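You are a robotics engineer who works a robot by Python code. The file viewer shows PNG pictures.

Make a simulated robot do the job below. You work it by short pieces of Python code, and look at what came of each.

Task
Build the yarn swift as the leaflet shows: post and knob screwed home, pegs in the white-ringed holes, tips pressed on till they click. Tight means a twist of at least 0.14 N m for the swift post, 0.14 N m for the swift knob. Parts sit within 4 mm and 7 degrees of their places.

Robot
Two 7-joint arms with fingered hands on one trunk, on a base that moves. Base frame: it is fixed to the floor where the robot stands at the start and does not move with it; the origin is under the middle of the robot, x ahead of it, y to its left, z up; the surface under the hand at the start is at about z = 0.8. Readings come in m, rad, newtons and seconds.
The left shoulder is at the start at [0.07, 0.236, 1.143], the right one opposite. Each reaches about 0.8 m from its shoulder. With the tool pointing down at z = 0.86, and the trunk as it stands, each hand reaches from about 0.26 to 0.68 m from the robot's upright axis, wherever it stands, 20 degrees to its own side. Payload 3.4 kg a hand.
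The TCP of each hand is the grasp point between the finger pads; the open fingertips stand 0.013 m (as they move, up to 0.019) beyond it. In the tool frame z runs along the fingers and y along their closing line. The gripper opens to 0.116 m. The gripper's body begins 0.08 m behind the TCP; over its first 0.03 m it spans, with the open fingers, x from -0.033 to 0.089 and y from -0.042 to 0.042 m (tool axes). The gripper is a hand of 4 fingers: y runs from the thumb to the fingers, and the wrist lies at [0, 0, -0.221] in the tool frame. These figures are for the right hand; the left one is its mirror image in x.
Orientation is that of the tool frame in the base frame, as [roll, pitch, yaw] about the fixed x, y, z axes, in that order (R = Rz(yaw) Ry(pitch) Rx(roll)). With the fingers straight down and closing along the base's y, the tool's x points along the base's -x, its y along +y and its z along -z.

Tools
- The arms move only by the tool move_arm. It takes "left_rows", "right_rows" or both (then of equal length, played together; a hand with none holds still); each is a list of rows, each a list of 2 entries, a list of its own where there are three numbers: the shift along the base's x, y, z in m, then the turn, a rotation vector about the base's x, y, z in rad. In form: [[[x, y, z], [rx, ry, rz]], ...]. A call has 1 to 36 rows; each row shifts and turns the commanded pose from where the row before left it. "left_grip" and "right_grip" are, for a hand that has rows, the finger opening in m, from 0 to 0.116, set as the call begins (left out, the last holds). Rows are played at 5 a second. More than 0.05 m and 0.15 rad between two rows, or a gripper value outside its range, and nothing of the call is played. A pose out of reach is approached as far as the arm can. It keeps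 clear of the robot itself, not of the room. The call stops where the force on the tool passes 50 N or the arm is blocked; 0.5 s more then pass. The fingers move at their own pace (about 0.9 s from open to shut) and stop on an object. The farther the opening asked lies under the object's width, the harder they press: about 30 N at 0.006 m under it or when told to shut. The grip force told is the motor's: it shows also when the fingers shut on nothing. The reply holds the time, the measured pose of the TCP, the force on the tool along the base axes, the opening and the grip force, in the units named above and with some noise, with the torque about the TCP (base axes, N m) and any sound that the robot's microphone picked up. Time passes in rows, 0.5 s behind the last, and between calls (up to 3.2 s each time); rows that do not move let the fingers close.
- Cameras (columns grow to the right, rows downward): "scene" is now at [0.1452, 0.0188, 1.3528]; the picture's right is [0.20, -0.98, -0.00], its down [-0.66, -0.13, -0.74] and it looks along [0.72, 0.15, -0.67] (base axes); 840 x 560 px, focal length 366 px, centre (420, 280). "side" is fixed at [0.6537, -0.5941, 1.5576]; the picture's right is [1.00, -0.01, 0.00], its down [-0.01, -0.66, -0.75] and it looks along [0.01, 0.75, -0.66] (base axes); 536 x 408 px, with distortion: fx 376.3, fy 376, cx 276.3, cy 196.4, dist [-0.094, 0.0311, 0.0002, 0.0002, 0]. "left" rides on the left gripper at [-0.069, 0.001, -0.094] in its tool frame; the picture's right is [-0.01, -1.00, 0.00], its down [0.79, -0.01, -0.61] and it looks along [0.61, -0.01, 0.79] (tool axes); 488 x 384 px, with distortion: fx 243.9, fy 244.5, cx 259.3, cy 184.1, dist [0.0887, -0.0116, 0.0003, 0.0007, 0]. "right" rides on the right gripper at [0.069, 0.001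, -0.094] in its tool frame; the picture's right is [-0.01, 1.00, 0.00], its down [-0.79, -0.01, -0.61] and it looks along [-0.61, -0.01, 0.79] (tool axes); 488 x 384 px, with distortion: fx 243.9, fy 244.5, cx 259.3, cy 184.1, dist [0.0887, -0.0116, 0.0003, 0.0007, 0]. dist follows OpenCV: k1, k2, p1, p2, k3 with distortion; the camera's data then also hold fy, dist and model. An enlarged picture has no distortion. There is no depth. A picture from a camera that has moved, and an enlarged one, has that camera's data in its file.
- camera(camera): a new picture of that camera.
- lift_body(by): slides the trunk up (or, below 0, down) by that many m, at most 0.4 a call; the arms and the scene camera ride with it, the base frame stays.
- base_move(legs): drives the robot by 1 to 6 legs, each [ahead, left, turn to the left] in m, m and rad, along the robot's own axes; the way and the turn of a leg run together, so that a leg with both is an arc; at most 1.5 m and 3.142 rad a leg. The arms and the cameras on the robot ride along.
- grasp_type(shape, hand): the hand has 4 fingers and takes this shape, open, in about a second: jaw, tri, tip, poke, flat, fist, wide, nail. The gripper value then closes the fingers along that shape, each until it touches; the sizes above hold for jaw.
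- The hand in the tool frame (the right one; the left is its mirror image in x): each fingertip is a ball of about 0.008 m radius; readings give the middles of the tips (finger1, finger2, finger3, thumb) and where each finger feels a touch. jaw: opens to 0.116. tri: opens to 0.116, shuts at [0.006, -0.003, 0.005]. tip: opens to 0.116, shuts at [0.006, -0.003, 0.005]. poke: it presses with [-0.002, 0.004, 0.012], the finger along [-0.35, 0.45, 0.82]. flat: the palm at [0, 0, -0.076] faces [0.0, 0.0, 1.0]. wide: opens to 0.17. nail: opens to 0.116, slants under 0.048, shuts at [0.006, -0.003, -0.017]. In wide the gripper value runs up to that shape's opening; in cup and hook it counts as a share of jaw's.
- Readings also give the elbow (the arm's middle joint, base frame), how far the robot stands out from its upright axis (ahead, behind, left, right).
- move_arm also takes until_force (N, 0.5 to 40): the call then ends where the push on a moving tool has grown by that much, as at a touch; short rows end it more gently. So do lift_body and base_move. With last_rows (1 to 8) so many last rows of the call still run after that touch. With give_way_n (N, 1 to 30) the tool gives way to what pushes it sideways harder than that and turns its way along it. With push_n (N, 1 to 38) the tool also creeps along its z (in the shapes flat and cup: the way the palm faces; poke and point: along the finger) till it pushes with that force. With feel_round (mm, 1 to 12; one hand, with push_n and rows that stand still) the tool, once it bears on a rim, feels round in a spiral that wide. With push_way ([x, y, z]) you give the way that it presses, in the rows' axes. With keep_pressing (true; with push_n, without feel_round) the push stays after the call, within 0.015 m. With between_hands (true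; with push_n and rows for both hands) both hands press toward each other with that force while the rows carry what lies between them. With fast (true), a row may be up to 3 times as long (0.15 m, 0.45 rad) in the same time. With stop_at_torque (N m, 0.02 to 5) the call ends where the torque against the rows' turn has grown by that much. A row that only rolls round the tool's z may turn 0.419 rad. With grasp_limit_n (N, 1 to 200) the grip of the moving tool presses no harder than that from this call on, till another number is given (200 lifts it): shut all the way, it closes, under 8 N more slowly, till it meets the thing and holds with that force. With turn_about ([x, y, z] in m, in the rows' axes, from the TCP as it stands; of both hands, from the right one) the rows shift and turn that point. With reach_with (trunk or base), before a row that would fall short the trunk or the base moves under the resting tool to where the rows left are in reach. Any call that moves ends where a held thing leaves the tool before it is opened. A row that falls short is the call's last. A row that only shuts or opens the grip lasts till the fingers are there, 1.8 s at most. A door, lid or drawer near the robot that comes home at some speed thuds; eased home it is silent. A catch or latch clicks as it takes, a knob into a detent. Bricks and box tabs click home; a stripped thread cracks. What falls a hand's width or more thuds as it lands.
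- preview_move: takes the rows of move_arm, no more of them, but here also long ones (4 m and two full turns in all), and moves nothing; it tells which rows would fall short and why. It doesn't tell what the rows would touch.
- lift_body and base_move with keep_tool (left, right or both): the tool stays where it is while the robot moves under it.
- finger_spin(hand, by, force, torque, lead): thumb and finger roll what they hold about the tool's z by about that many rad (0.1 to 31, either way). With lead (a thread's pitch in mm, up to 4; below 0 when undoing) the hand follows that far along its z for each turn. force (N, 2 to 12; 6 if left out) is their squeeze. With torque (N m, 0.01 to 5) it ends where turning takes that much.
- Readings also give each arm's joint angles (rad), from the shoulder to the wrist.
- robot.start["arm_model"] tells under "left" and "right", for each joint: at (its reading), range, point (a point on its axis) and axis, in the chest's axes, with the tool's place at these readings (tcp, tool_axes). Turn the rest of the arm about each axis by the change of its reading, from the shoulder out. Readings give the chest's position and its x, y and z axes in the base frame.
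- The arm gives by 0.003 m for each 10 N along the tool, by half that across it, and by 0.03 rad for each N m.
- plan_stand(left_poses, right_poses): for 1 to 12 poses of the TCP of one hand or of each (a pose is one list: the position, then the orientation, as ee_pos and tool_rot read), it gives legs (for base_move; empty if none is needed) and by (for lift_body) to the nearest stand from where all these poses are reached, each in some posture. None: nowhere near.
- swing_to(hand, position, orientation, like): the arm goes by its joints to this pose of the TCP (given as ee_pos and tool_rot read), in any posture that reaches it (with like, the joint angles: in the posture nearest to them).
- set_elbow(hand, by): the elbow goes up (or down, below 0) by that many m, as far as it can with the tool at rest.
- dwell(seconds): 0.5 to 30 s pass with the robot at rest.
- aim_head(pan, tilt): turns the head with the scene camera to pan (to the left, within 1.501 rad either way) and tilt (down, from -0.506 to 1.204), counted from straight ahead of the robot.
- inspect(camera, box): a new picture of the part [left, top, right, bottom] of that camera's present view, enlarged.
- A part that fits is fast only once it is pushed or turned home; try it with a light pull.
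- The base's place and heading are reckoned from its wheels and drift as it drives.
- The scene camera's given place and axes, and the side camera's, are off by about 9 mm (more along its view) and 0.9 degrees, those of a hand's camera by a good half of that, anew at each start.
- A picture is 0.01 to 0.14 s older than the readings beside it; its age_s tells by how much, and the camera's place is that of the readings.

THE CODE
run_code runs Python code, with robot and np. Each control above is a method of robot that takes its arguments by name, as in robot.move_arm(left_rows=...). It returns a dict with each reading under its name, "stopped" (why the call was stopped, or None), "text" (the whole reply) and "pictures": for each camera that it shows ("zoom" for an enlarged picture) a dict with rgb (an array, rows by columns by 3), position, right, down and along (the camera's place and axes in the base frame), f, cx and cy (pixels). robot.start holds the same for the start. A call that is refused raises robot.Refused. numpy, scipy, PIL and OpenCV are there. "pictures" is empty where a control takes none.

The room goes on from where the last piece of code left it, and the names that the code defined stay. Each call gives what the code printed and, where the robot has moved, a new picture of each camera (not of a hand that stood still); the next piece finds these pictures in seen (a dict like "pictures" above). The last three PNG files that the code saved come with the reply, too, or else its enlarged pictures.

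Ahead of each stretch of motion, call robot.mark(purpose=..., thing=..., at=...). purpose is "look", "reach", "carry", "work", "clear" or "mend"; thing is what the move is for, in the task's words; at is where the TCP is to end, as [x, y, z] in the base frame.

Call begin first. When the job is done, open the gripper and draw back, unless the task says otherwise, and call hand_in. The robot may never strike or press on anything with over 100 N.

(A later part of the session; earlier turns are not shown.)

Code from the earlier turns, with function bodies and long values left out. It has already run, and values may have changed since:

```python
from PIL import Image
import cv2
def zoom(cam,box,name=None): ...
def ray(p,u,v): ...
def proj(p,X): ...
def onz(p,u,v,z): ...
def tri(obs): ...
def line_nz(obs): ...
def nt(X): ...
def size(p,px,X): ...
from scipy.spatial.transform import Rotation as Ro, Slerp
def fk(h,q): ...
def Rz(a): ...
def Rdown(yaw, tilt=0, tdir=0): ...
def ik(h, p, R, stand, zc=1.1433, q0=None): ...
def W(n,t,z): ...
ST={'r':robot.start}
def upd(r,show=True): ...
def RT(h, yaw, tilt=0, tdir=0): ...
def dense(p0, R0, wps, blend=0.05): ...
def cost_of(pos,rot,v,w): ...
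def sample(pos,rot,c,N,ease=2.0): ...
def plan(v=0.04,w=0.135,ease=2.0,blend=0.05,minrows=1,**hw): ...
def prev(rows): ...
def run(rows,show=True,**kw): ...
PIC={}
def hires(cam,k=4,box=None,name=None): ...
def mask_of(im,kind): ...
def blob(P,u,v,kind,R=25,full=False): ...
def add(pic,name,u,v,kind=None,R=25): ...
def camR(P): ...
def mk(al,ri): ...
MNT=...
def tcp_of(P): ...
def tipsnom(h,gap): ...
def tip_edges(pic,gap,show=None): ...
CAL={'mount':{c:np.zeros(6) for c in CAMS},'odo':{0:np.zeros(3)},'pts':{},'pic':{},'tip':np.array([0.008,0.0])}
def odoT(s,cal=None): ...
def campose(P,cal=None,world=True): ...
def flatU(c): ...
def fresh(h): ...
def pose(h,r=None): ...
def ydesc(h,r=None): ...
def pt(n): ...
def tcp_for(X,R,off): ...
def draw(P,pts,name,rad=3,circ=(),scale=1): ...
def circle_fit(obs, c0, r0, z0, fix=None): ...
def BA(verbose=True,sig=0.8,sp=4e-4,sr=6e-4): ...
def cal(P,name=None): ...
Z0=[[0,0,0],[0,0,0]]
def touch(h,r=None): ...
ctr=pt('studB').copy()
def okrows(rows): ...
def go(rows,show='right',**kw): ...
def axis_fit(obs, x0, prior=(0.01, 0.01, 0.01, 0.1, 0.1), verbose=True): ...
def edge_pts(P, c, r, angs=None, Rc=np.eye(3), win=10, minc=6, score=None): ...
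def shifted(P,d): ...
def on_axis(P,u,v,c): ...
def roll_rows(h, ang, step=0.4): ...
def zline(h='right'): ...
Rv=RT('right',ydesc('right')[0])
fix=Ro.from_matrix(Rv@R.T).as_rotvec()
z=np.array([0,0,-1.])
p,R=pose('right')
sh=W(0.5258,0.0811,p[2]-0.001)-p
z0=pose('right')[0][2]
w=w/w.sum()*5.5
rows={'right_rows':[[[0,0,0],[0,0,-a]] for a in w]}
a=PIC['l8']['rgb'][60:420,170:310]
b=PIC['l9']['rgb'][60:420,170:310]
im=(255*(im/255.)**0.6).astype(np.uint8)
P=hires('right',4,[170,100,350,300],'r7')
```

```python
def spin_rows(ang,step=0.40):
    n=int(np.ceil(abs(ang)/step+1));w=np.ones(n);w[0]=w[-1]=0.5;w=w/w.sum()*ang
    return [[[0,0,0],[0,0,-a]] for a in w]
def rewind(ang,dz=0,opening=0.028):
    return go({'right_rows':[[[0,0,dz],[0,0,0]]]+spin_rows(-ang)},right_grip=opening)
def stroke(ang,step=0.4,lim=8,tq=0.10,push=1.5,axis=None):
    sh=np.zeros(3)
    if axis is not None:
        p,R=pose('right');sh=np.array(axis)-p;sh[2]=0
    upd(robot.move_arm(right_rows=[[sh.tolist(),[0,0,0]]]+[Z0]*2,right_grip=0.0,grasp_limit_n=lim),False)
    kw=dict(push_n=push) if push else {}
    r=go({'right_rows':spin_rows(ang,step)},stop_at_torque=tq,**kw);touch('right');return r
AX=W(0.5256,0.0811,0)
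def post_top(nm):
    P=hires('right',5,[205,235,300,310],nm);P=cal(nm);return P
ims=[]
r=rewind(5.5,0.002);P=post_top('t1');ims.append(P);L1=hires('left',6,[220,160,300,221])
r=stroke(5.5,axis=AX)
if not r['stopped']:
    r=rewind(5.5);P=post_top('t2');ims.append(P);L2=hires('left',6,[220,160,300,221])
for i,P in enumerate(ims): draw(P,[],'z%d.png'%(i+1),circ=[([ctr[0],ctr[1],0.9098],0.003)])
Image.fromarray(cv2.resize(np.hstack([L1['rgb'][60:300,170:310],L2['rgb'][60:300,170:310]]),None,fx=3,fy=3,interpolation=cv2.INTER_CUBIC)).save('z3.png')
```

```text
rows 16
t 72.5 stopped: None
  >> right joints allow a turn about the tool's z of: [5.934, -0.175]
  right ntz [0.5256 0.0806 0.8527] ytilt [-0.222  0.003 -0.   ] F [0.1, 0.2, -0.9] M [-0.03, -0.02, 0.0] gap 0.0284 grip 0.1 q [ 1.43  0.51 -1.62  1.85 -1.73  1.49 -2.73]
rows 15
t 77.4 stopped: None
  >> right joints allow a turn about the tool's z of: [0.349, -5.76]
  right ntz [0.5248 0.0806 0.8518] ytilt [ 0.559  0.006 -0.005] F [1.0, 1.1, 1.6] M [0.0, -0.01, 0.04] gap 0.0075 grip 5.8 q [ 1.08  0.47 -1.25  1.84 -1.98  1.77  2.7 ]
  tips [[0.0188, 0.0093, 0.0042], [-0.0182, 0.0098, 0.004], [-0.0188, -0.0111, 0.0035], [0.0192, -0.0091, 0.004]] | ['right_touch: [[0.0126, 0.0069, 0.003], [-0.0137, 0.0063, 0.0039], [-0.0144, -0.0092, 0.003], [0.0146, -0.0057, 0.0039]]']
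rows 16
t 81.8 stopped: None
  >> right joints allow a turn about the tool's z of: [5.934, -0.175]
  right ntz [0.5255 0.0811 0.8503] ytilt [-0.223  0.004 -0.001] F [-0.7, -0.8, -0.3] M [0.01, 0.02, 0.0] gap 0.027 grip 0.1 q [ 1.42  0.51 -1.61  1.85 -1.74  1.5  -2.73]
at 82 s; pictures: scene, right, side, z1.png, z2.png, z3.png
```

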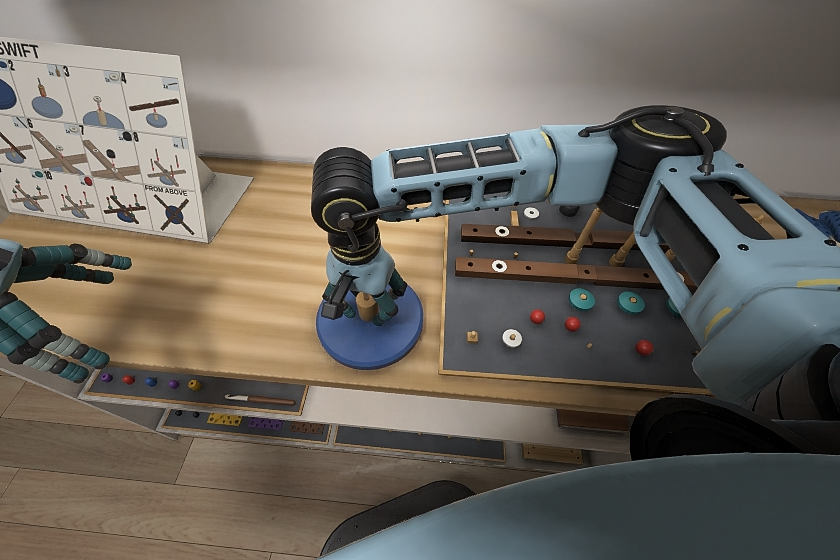

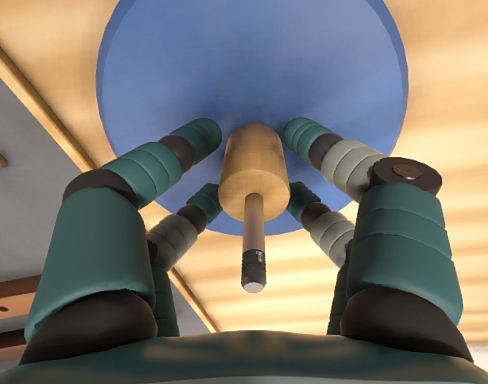

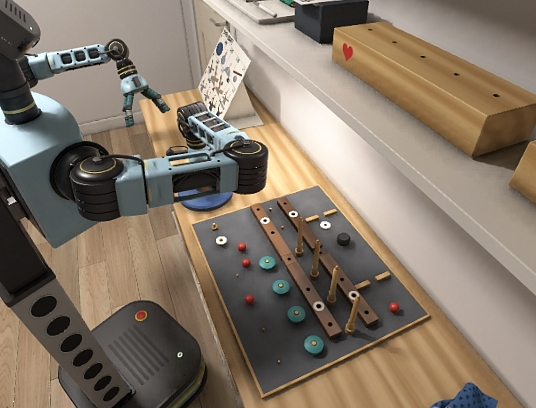

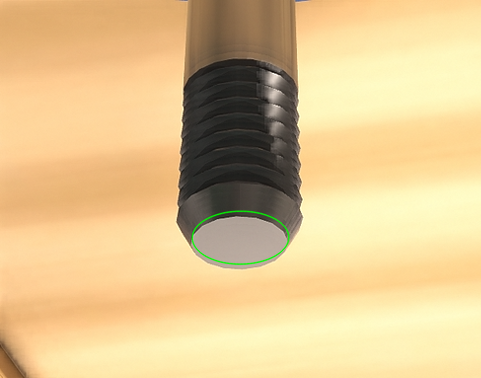

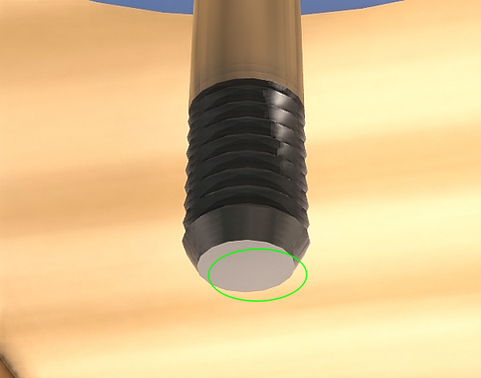

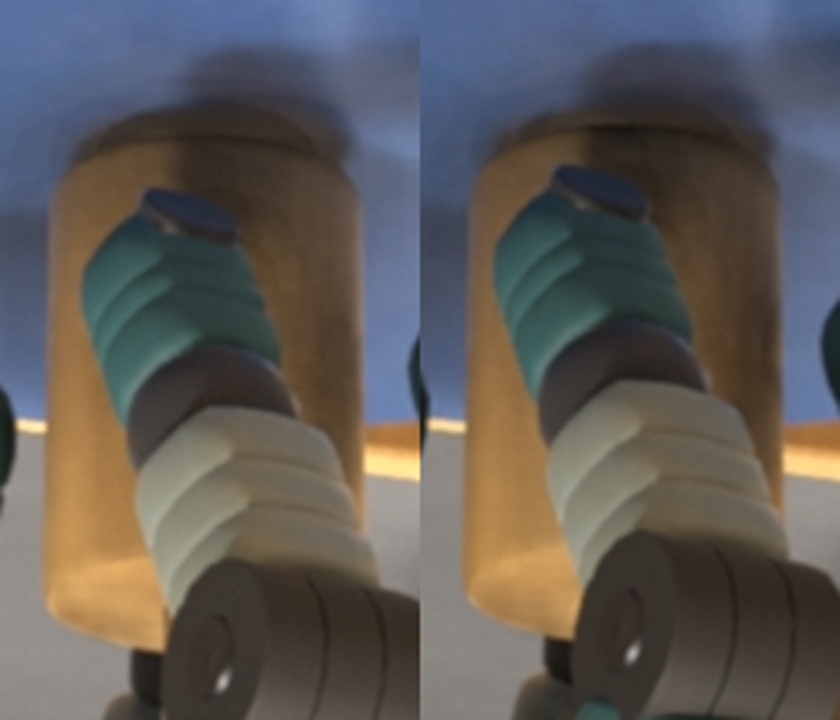

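```python
def stroke(ang,step=0.4,lim=8,tq=0.10,push=1.5,axis=None):
    sh=np.zeros(3)
    if axis is not None:
        p,R=pose('right');sh=np.array(axis)-p
    upd(robot.move_arm(right_rows=[[sh.tolist(),[0,0,0]]]+[Z0]*2,right_grip=0.0,grasp_limit_n=lim),False)
    kw=dict(push_n=push) if push else {}
    r=go({'right_rows':spin_rows(ang,step)},stop_at_torque=tq,**kw);touch('right');return r
AX=W(0.5254,0.0812,0.853)
r=stroke(5.5,step=0.28,lim=6,axis=AX)
L1=L2;L2=hires('left',6,[220,160,300,221])
Image.fromarray(cv2.resize(np.hstack([L1['rgb'][60:300,170:310],L2['rgb'][60:300,170:310]]),None,fx=3,fy=3,interpolation=cv2.INTER_CUBIC)).save('z3.png')
```

```text
rows 21
t 87.8 stopped: None
  >> right joints allow a turn about the tool's z of: [0.349, -5.76]
  right ntz [0.5243 0.0805 0.8509] ytilt [ 0.557  0.001 -0.005] F [0.2, -3.6, 0.7] M [0.02, 0.01, 0.03] gap 0.0031 grip 6.1 q [ 1.06  0.46 -1.23  1.84 -2.    1.78  2.69]
  tips [[0.0192, 0.0068, 0.0042], [-0.0194, 0.0122, 0.0053], [-0.0191, -0.0131, 0.0052], [0.0193, -0.0058, 0.0045]] | ['right_touch: [[0.014, 0.0037, 0.0047], [-0.0154, 0.0086, 0.0053], [-0.0138, -0.009, 0.0056], [0.0155, -0.0036, 0.0041]]']
at 88 s; pictures: scene, right, side, z3.png
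```

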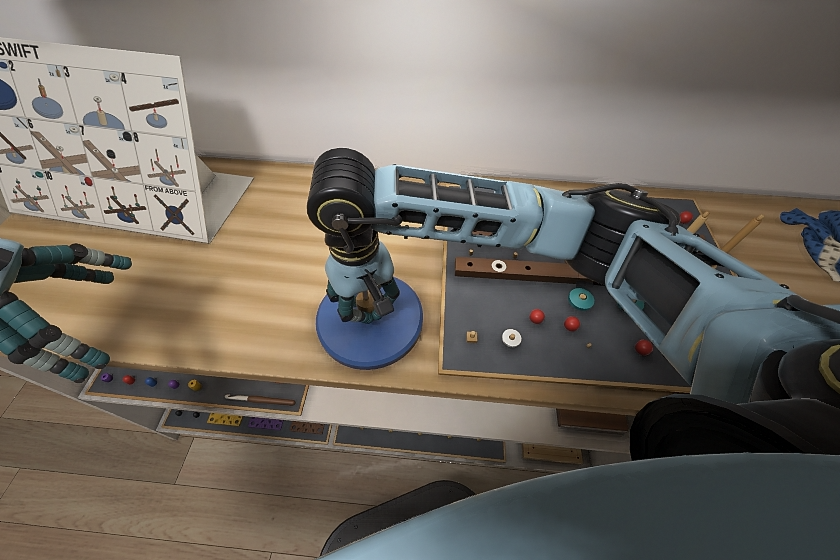

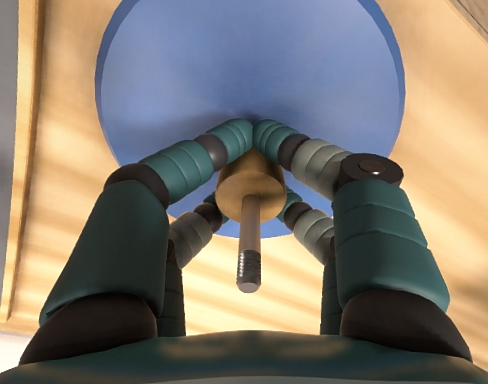

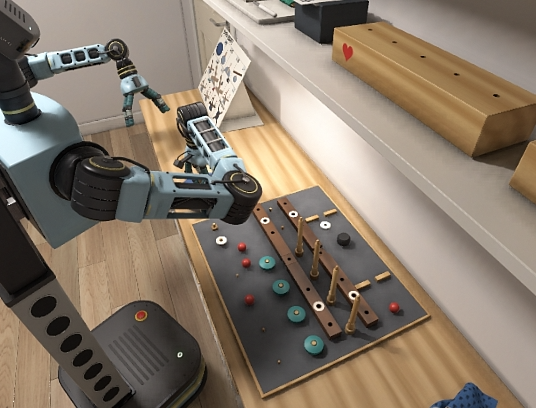

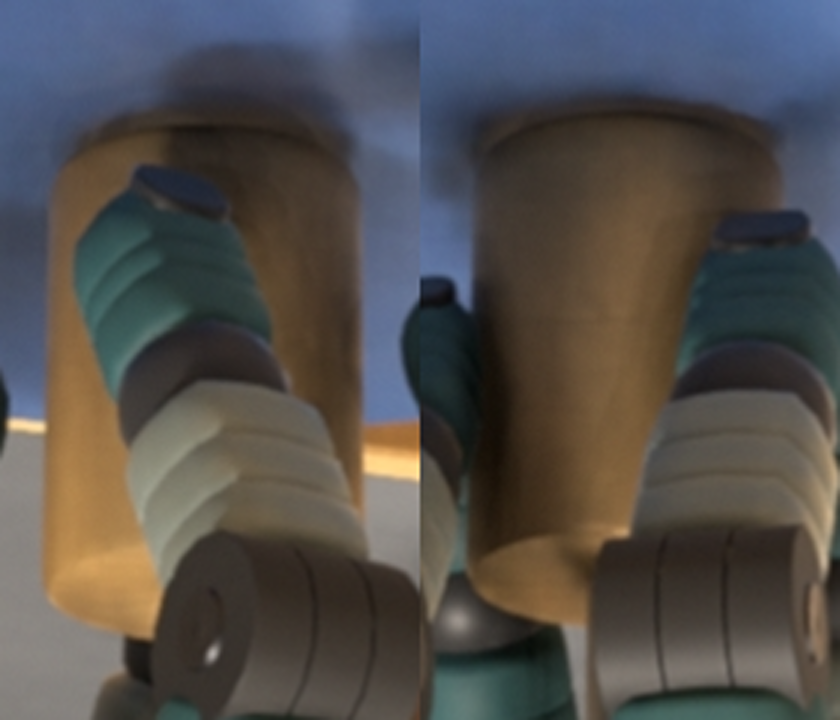

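```python
print(nt(ST['r']['right_elbow']))
r=rewind(5.5)
AX=W(0.5256,0.0812,0.8525)
r=stroke(5.4,step=0.2,lim=6,axis=AX)
L1=L2;L2=hires('left',6,[220,160,300,221])
Image.fromarray(cv2.resize(np.hstack([L1['rgb'][60:300,170:310],L2['rgb'][60:300,170:310]]),None,fx=3,fy=3,interpolation=cv2.INTER_CUBIC)).save('z3.png')
```

```text
[ 0.5256 -0.2177  1.0241]
rows 16
t 93.0 stopped: None
  >> right joints allow a turn about the tool's z of: [5.934, -0.175]
  right ntz [0.5227 0.0821 0.8512] ytilt [-0.225  0.002 -0.003] F [-1.0, 0.7, 0.7] M [0.01, -0.03, 0.01] gap 0.0284 grip 0.0 q [ 1.41  0.5  -1.61  1.84 -1.74  1.5  -2.72]
rows 28
t 99.8 stopped: stopped in row 26 (right hand): the torque grew by the amount asked; the commanded pose is now the measured one
  >> right joints allow a turn about the tool's z of: [1.222, -4.887] | stopped in row 26 (right hand): the torque grew by the amount asked; the commanded pose is now the measured one
  right ntz [0.5251 0.0798 0.8501] ytilt [ 1.361  0.003 -0.003] F [1.0, 0.4, 0.3] M [0.02, 0.01, -0.13] gap 0.006 grip 5.4 q [ 1.12  0.48 -1.3   1.85 -1.94  1.72  1.91]
  tips [[0.0188, 0.0068, 0.0039], [-0.0192, 0.0096, 0.003], [-0.0194, -0.0124, 0.0037], [0.0192, -0.0074, 0.0039]] | ['right_touch: [[0.0142, 0.0053, 0.0042], [-0.0139, 0.0058, 0.003], [-0.0134, -0.0104, 0.0044], [0.0147, -0.0058, 0.0033]]']
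at 100 s; pictures: scene, right, side, z3.png
```

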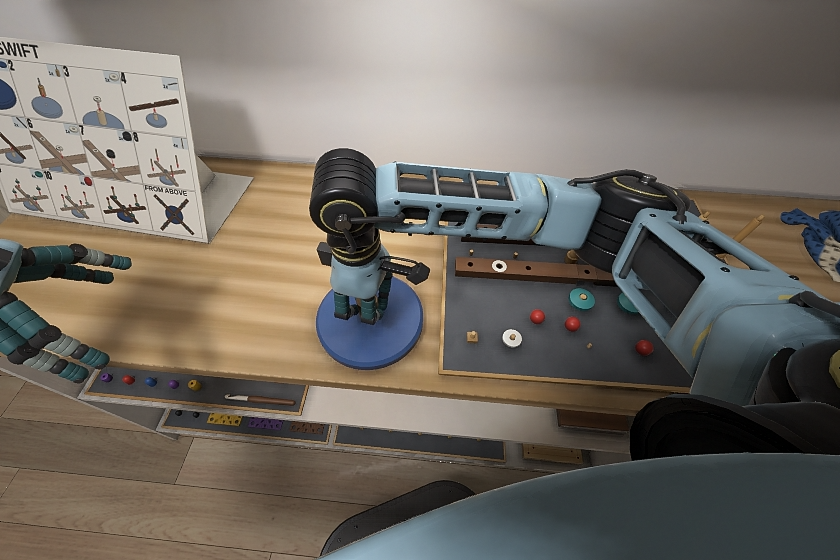

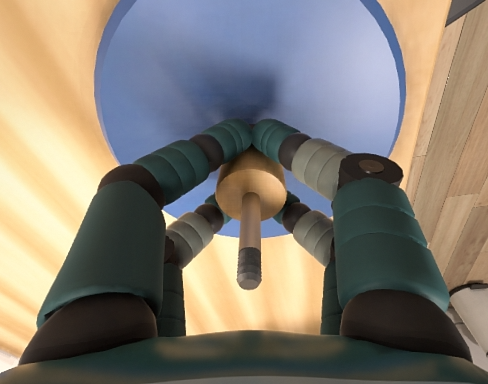

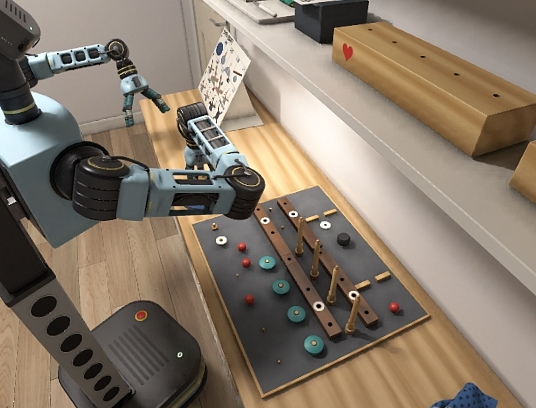

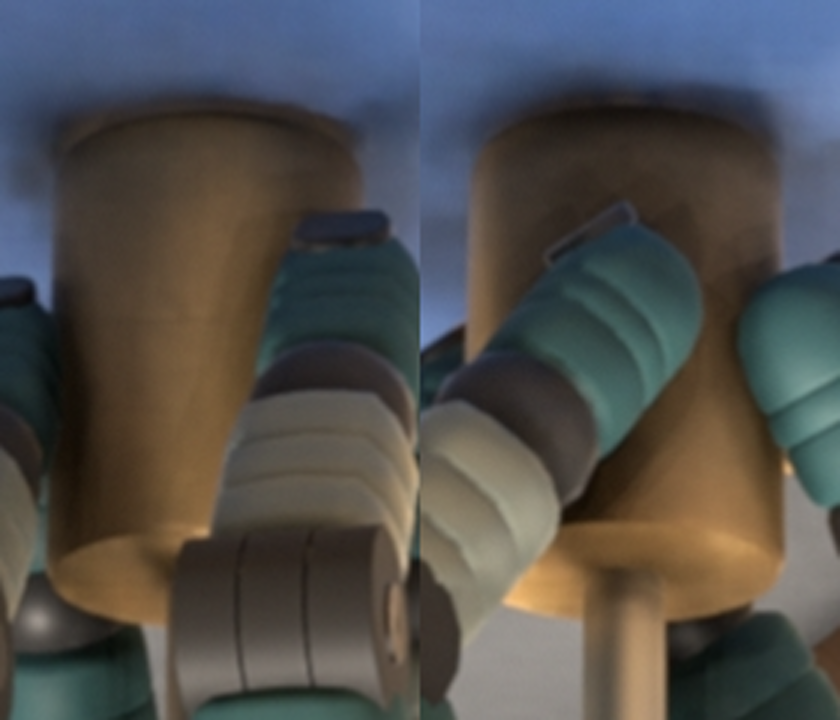

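```python
rows={'right_rows':[Z0]+[[[0,0,0],[0,0,-0.01]]]*8}
r=go(rows,right_grip=0.0,grasp_limit_n=12,stop_at_torque=0.34);touch('right')
```

```text
rows 9
t 101.9 stopped: None
  >> right joints allow a turn about the tool's z of: [1.222, -5.061]
  right ntz [0.5252 0.0801 0.8496] ytilt [ 1.287  0.003 -0.002] F [-3.1, -1.8, 0.2] M [0.02, 0.01, 0.12] gap 0.0066 grip 11.8 q [ 1.12  0.48 -1.29  1.84 -1.95  1.73  1.98]
  tips [[0.0196, 0.0065, 0.0036], [-0.0192, 0.0096, 0.003], [-0.0187, -0.0101, 0.004], [0.0205, -0.006, 0.0018]] | ['right_touch: [[0.0147, 0.0038, 0.0031], [-0.0133, 0.0077, 0.0034], [-0.0139, -0.0085, 0.0035], [0.0166, -0.005, 0.0021]]']
at 102 s; pictures: scene, right, side
```

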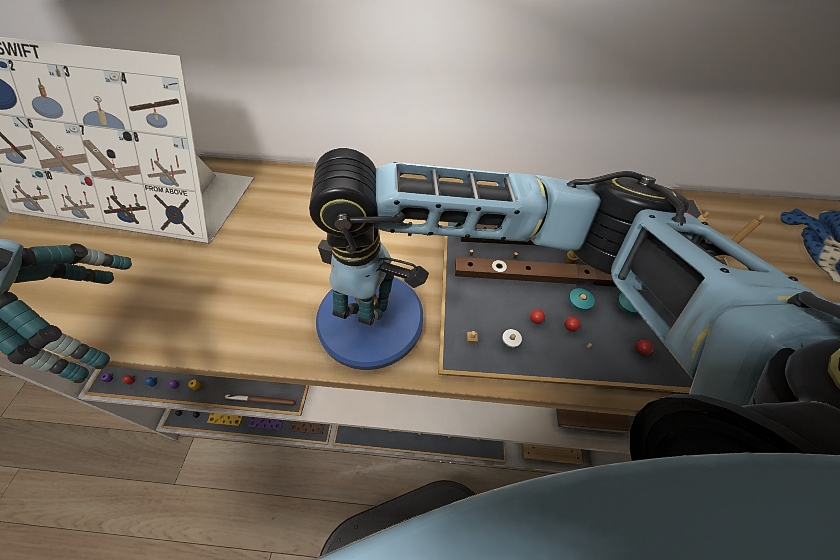

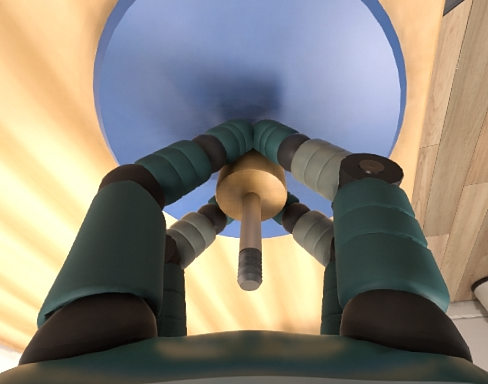

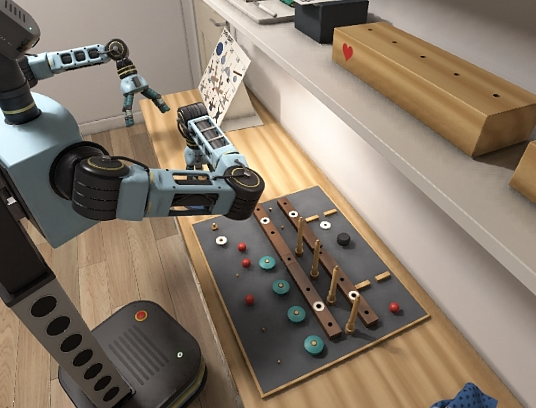

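```python
rows={'right_rows':[[[0,0,0],[0,0,-0.012]]]*6}
r=go(rows,stop_at_torque=0.14);touch('right')
```

```text
rows 6
t 104.0 stopped: stopped in row 6 (right hand): the torque grew by the amount asked; the commanded pose is now the measured one
  >> right joints allow a turn about the tool's z of: [1.047, -5.061] | stopped in row 6 (right hand): the torque grew by the amount asked; the commanded pose is now the measured one
  right ntz [0.5258 0.0816 0.8506] ytilt [ 1.234  0.004 -0.002] F [-0.1, 0.7, -0.1] M [0.04, 0.01, 0.2] gap 0.007 grip 12.4 q [ 1.11  0.48 -1.29  1.85 -1.96  1.73  2.04]
  tips [[0.0196, 0.0065, 0.0036], [-0.0192, 0.0096, 0.003], [-0.0187, -0.0101, 0.004], [0.0205, -0.006, 0.0018]] | ['right_touch: [[0.0149, 0.003, 0.0032], [-0.0138, 0.0073, 0.0023], [-0.0135, -0.0074, 0.0036], [0.0166, -0.0037, 0.0019]]']
at 104 s; pictures: scene, right, side
```

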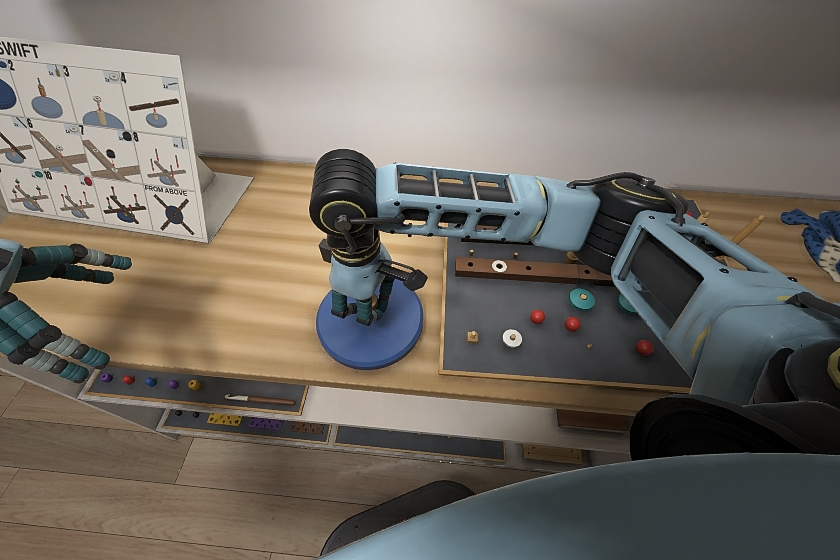

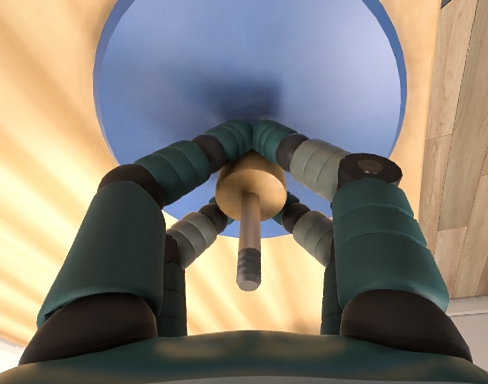

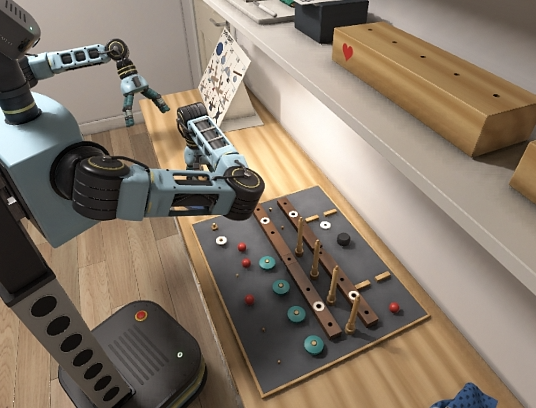

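```python
p,R=pose('right');wn=pt('wnear');print(nt(wn))
RR=RT('right',1.3)
g=np.array([wn[0],wn[1],wn[2]+0.005])
robot.mark(purpose="clear",thing="swift post",at=(p+[0,0,0.075]).tolist())
wps=[(p+[0,0,0.002],None,0.0),(p+[0,0,0.09],RR,0.03),(W(0.52,-0.09,0.90),RR,0.06),(g+[0,0,0.035],RR,0.02),(g+[0,0,0.018],RR)]
rows=plan(v=0.035,right=wps[1:]);rows['right_rows']=[Z0]+rows['right_rows']
robot.mark(purpose="reach",thing="washer",at=g.tolist())
r=go(rows,right_grip=0.034)
P=hires('right',4,[170,70,350,230],'r8')
draw(cal('r8'),[],'z1.png',circ=[(wn+[0,0,0.001],0.015),(wn+[0,0,-0.003],0.015),(wn+[0,0,0.001],0.0045)])
P=hires('left',6,[220,160,300,250],'l10');Image.fromarray(P['rgb']).save('z2.png')
P=hires('scene',6,[300,250,440,343],'h6');Image.fromarray(P['rgb']).save('z3.png')
```

```text
[ 0.4994 -0.1417  0.8207]
rows 13
t 108.1 stopped: None
  >> right joints allow a turn about the tool's z of: [1.222, -4.712]
  right ntz [ 0.5006 -0.1411  0.8442] ytilt [ 1.297 -0.001  0.   ] F [-0.5, -0.5, 0.7] M [-0.02, 0.01, 0.05] gap 0.035 grip 0.1 q [ 1.08  1.4  -1.4   2.47 -1.86  1.44  1.77]
at 108 s; pictures: scene, right, side, z1.png, z2.png, z3.png
```

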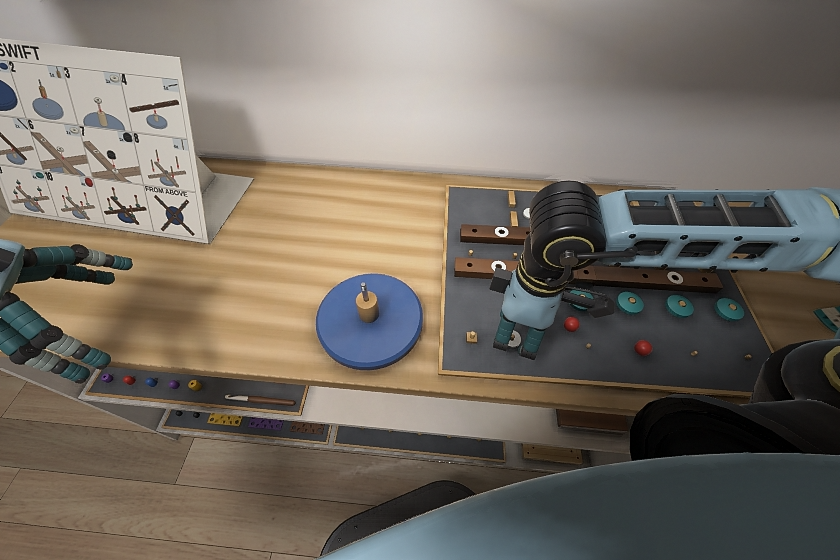

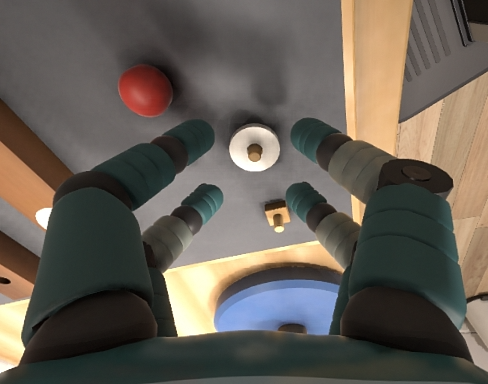

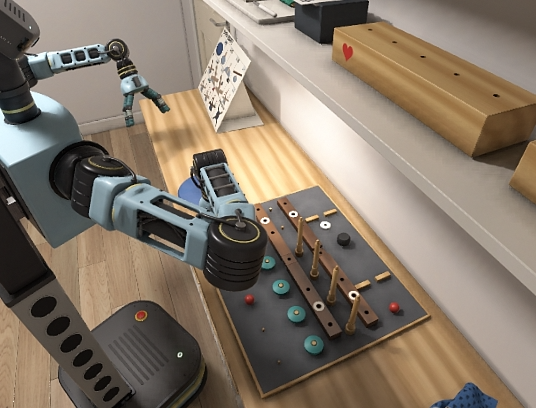

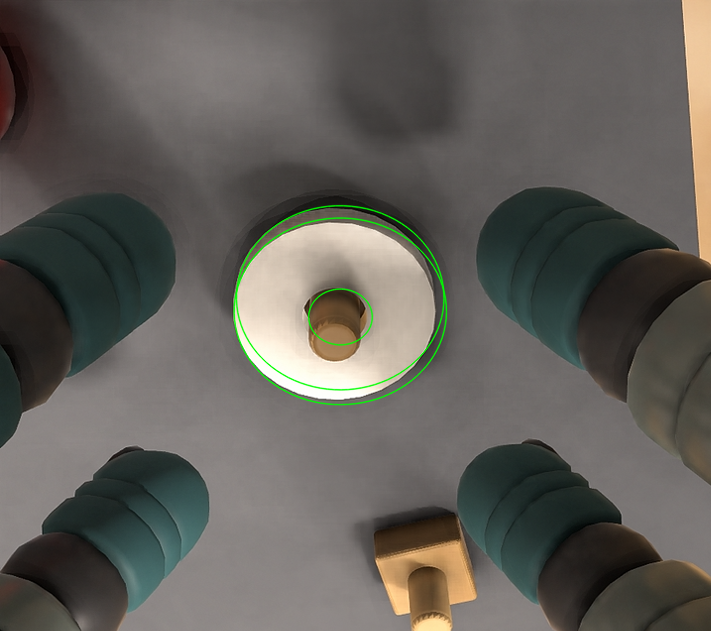

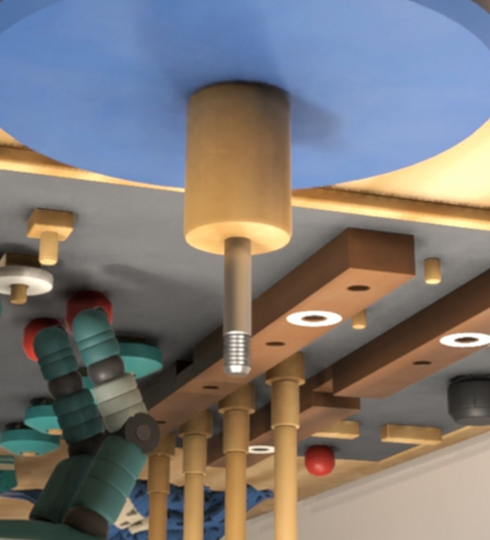

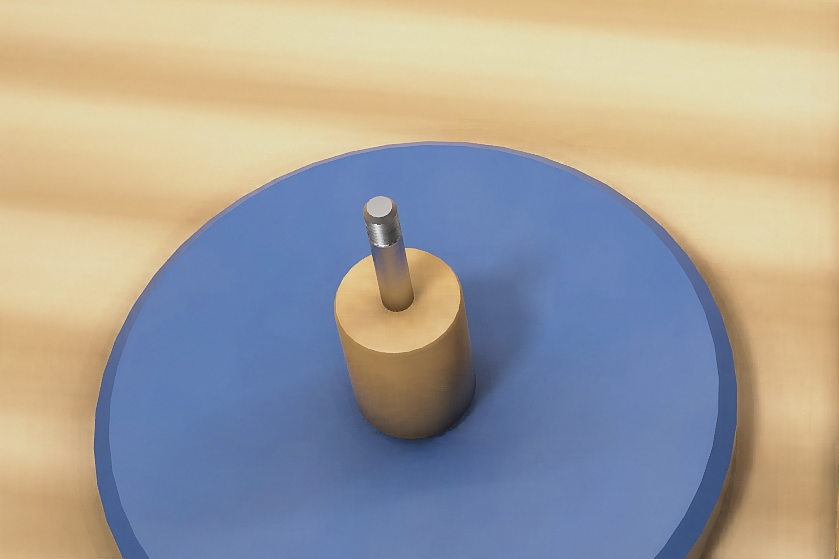

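```python
add('l10','spin',236.5,371);add('h6','spin',379.5,207)
sp=tri([(cal('l10'),236.5,371),(cal('h6'),379.5,207)]);print('spindle top',nt(sp[0]),sp[1])
print('shoulder',circle_fit([(cal('h6'),[(335,303),(462,295),(397,352),(420,250),(360,260)]),(cal('l10'),[(184.5,236),(291,237),(238,221),(215,252)])],ctr,0.016,0.865))
obs=[]
for nm,angs in (('r8',None),('r0',None),('h3',None),('s2',None)):
    P=cal(nm);o=np.array(P['position']);a0=np.arctan2(wn[1]-o[1],wn[0]-o[0])
    e=edge_pts(P,wn+[0,0,0.001],0.0142,angs=a0+np.linspace(-1.45,1.45,13),win=9 if nm=='r8' else 4,minc=15);obs.append((P,e));print(nm,len(e))
print(circle_fit(obs,wn,0.014,0.8215))
x,_=circle_fit([(cal('r8'),[(236,310),(436,312),(335,222),(335,399),(265,245),(405,375)])],wn,0.014,0.8215,fix=[3]);print(nt(x[:3]),_)
x,_=circle_fit([(cal('r8'),[(236,310),(436,312),(335,222),(335,399),(265,245),(405,375)])],wn,0.014,0.8215,fix=[2]);print(nt(x[:3]),x[3],_)
```

```text
spindle top [0.5251 0.0815 0.9069] [0.0007702264765710862, 0.0007702264765710341]
shoulder (array([0.4498, 0.2833, 0.8667, 0.0155]), np.float64(0.89))
r8 13
r0 12
h3 13
s2 13
(array([0.5151, 0.0682, 0.8207, 0.0143]), np.float64(0.48))
[ 0.4996 -0.1431  0.8236] 0.19
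[ 0.4999 -0.1419  0.8215] 0.014246911098901508 0.19
at 108 s; pictures: none, as the robot has not moved
```

```python
g=W(0.4999,-0.1419,0.824)
r=go(plan(v=0.008,ease=1,right=[(g+[0,0,0.008],RR,0.003),(g,RR)]),right_grip=0.02)
print(nt(pose('right')[0]))
r=upd(robot.move_arm(right_rows=[Z0]*5,right_grip=0.0,grasp_limit_n=4),'right');touch('right')
P=hires('right',4,[190,100,320,230],'r9');Image.fromarray(P['rgb']).save('z1.png')
```

```text
rows 4
t 109.5 stopped: None
  >> right joints allow a turn about the tool's z of: [1.222, -4.712]
  right ntz [ 0.4977 -0.1416  0.8228] ytilt [ 1.297 -0.001 -0.002] F [-0.2, 0.2, -0.4] M [0.04, -0.02, 0.0] gap 0.0193 grip 0.0 q [ 1.03  1.39 -1.43  2.45 -1.93  1.4   1.78]
[ 0.4996 -0.142   0.8254]
t 111.5 stopped: None
  >> right joints allow a turn about the tool's z of: [1.222, -4.712]
  right ntz [ 0.4995 -0.1413  0.822 ] ytilt [ 1.297  0.002 -0.   ] F [2.1, 1.2, 0.6] M [0.01, 0.02, 0.0] gap 0.0002 grip 3.2 q [ 1.03  1.39 -1.43  2.45 -1.93  1.4   1.78]
  tips [[0.0191, 0.0085, 0.002], [-0.0186, 0.0066, 0.0031], [-0.0191, -0.0079, 0.0052], [0.0191, -0.0052, 0.0044]] | ['right_mean force: [0.93, 0.51, 0.02]', 'right_touch: [[0.0148, 0.0051, 0.0038], -, [-0.0135, -0.0051, 0.0048], -]']
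at 112 s; pictures: scene, right, side, z1.png
```

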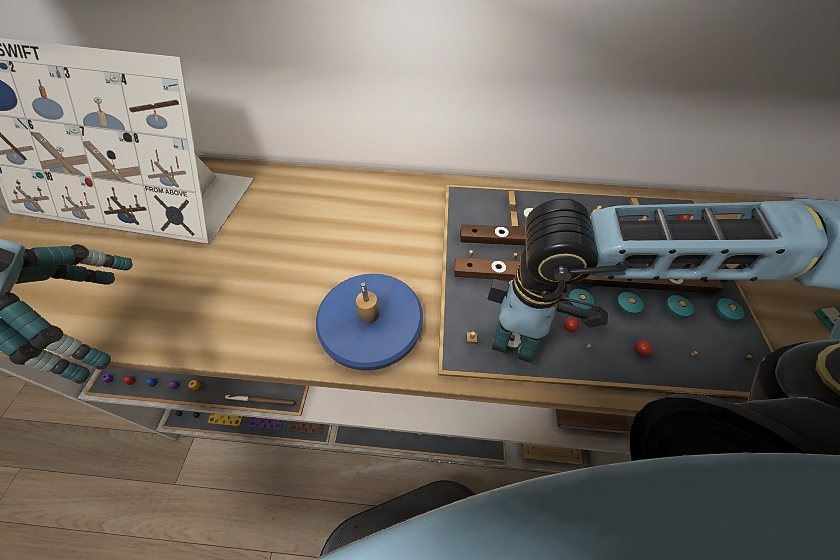

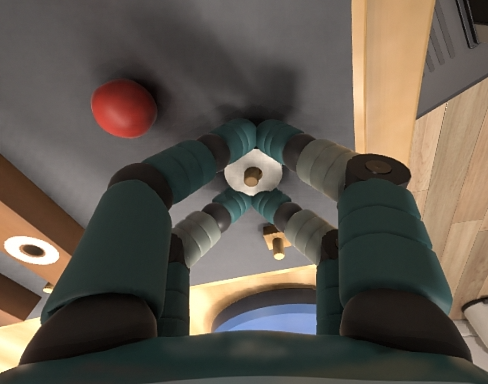

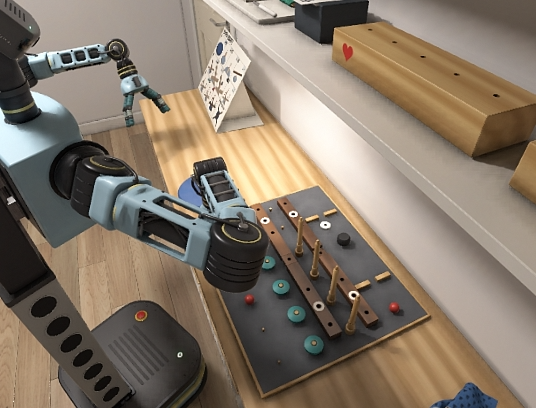

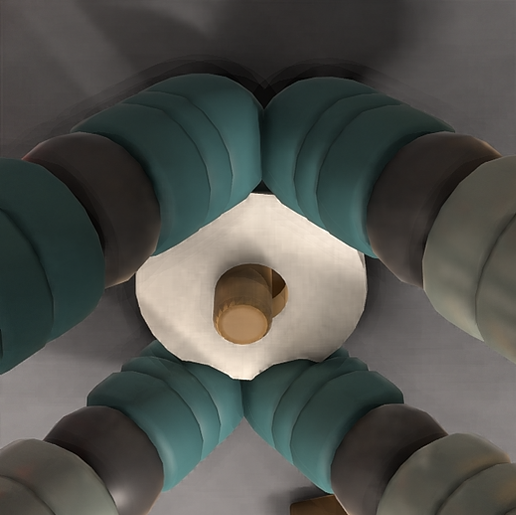

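```python
p,R=pose('right');print(nt(p))
robot.mark(purpose="carry",thing="washer",at=[ctr[0],ctr[1],0.92])
r=go(plan(v=0.006,ease=1,right=[(p+[0,0,0.016],R)]));touch('right');print(nt(pose('right')[0]))
P=hires('right',4,[190,100,320,230],'r9');Image.fromarray(P['rgb']).save('z1.png');print(nt(tcp_of(P)[0]))
P=hires('left',6,[205,180,285,240],'l11');Image.fromarray(cv2.resize(P['rgb'][::-1,::-1],None,fx=2,fy=2,interpolation=cv2.INTER_CUBIC)).save('z2.png')
```

```text
[ 0.4992 -0.1421  0.824 ]
rows 4
t 112.9 stopped: None
  >> right joints allow a turn about the tool's z of: [1.222, -4.712]
  right ntz [ 0.498  -0.1419  0.8398] ytilt [ 1.297  0.002 -0.   ] F [0.0, -0.7, 1.0] M [0.02, 0.02, -0.01] gap 0.0 grip 3.7 q [ 1.06  1.41 -1.4   2.48 -1.88  1.44  1.77]
  tips [[0.0192, 0.0091, 0.0037], [-0.019, 0.0065, 0.0042], [-0.0191, -0.0079, 0.0052], [0.0192, -0.0042, 0.0041]] | ['right_touch: [[0.0153, 0.0042, 0.0045], -, [-0.014, -0.0047, 0.0058], [0.0157, -0.001, 0.004]]']
[ 0.498  -0.1426  0.8401]
[ 0.498  -0.1426  0.8401]
at 113 s; pictures: scene, right, side, z1.png, z2.png
```

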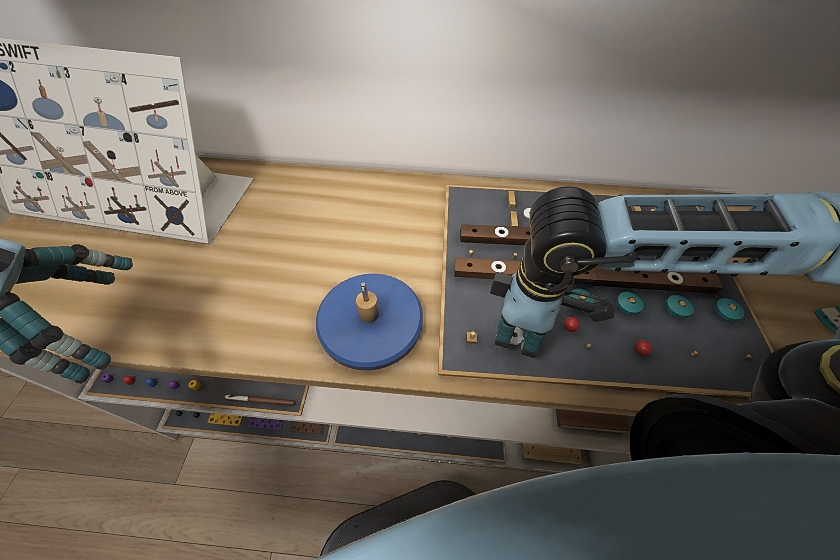

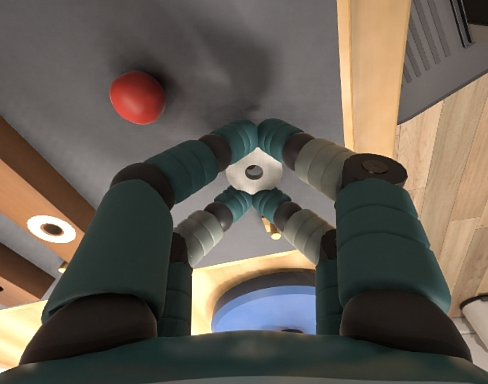

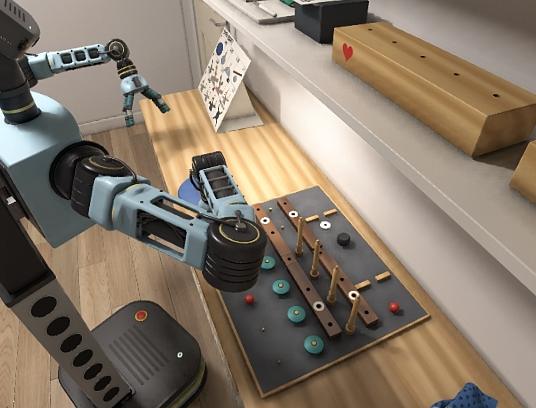

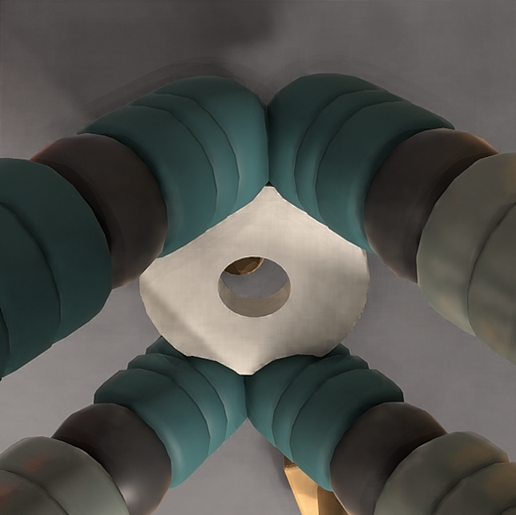

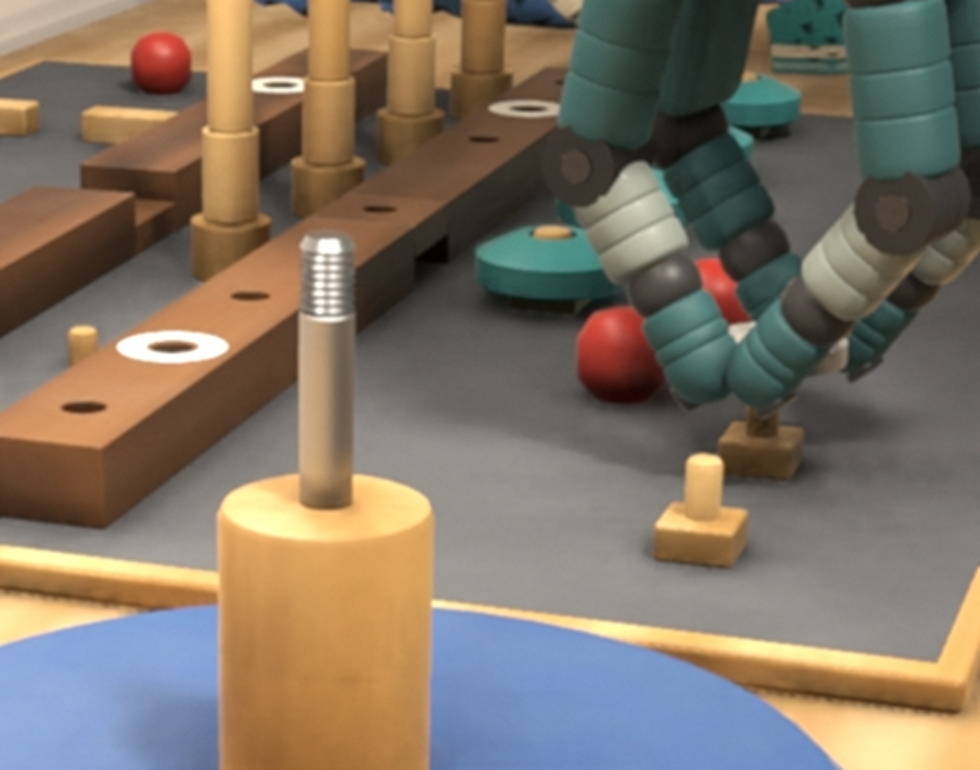

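```python
def tool_cam(P):
    # picture with the corrected camera expressed in the tool frame, z flipped up: (x,-y,-z)
    t,Rm=MNT[P['cam']];m=CAL['mount'][P['cam']];o=t+Rm@m[:3];R=Rm@Ro.from_rotvec(m[3:]).as_matrix();F=np.diag([1.,-1,-1])
    o=F@o;R=F@R;return dict(P,position=o,right=R[:,0],down=R[:,1],along=R[:,2])
FL=np.diag([1.,-1,-1])
def inhand(pic,obs,x0,prior=(0.01,0.01,0.002,0.1,0.1),show=None,circ=()):
    P=tool_cam(PIC[pic]);x=axis_fit([(P,*o) for o in obs],FL@np.array(x0),prior,verbose=False)
    c=FL@x[:3];a=FL@np.array([x[3],x[4],1]);a/=np.linalg.norm(a);print(' in tool: point',c,'up axis',a)
    if show:
        aa=FL@a;Rc=Ro.align_vectors([aa],[[0,0,1]])[0].as_matrix();draw(P,[],show,circ=[(x[:3]+aa*s,r,Rc) for s,r in circ],scale=2)
    return c,a
wc,wa=inhand('r9',[('c',0,0.0045,[(218,287),(291,287),(254,257),(254,317),(229,265),(280,309)]),('c',0,0.0142,[(139.5,283),(370,283),(246,375),(150,318),(359,322)])],[0,0,0.0025],show='z1.png',circ=[(0,.0045),(0,.0142),(-0.004,.0045)])
SP=W(0.5255,0.0812,0.9068)
g=SP+[0,0,0.011]-RR@wc
p,R=pose('right')
wps=[(W(0.505,-0.11,0.885),RR,0.04),(g+W(0,-0.05,0.018),RR,0.03),(g+[0,0,0.015],RR,0.012),(g,RR)]
r=go(plan(v=0.03,right=wps));touch('right');print(nt(pose('right')[0]),nt(g))
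P=hires('right',4,[190,70,320,230],'r10');Image.fromarray(P['rgb']).save('z1.png')
P=hires('left',6,[220,190,300,250],'l12');Image.fromarray(cv2.resize(P['rgb'],None,fx=2,fy=2,interpolation=cv2.INTER_CUBIC)).save('z2.png')
P=hires('scene',6,[300,240,440,333],'h7');Image.fromarray(P['rgb']).save('z3.png')
```

```text
in tool: point [0.0015 0.0005 0.0013] up axis [-0.0009 -0.0234 -0.9997]
rows 11
t 116.2 stopped: None
  >> right joints allow a turn about the tool's z of: [1.047, -4.887]
  right ntz [0.5279 0.0835 0.9185] ytilt [1.305 0.009 0.004] F [0.9, 0.2, -0.3] M [-0.01, 0.02, 0.02] gap 0.0 grip 4.1 q [ 1.36  0.49 -1.34  1.87 -1.73  1.74  2.02]
  tips [[0.0191, 0.0089, 0.0042], [-0.0189, 0.0058, 0.0048], [-0.0191, -0.0079, 0.0052], [0.0192, -0.0042, 0.0041]] | ['right_touch: [[0.015, 0.0052, 0.0044], -, [-0.0145, -0.0039, 0.0046], -]']
[0.5265 0.0828 0.9185] [0.5264 0.0825 0.9191]
at 116 s; pictures: scene, right, side, z1.png, z2.png, z3.png
```

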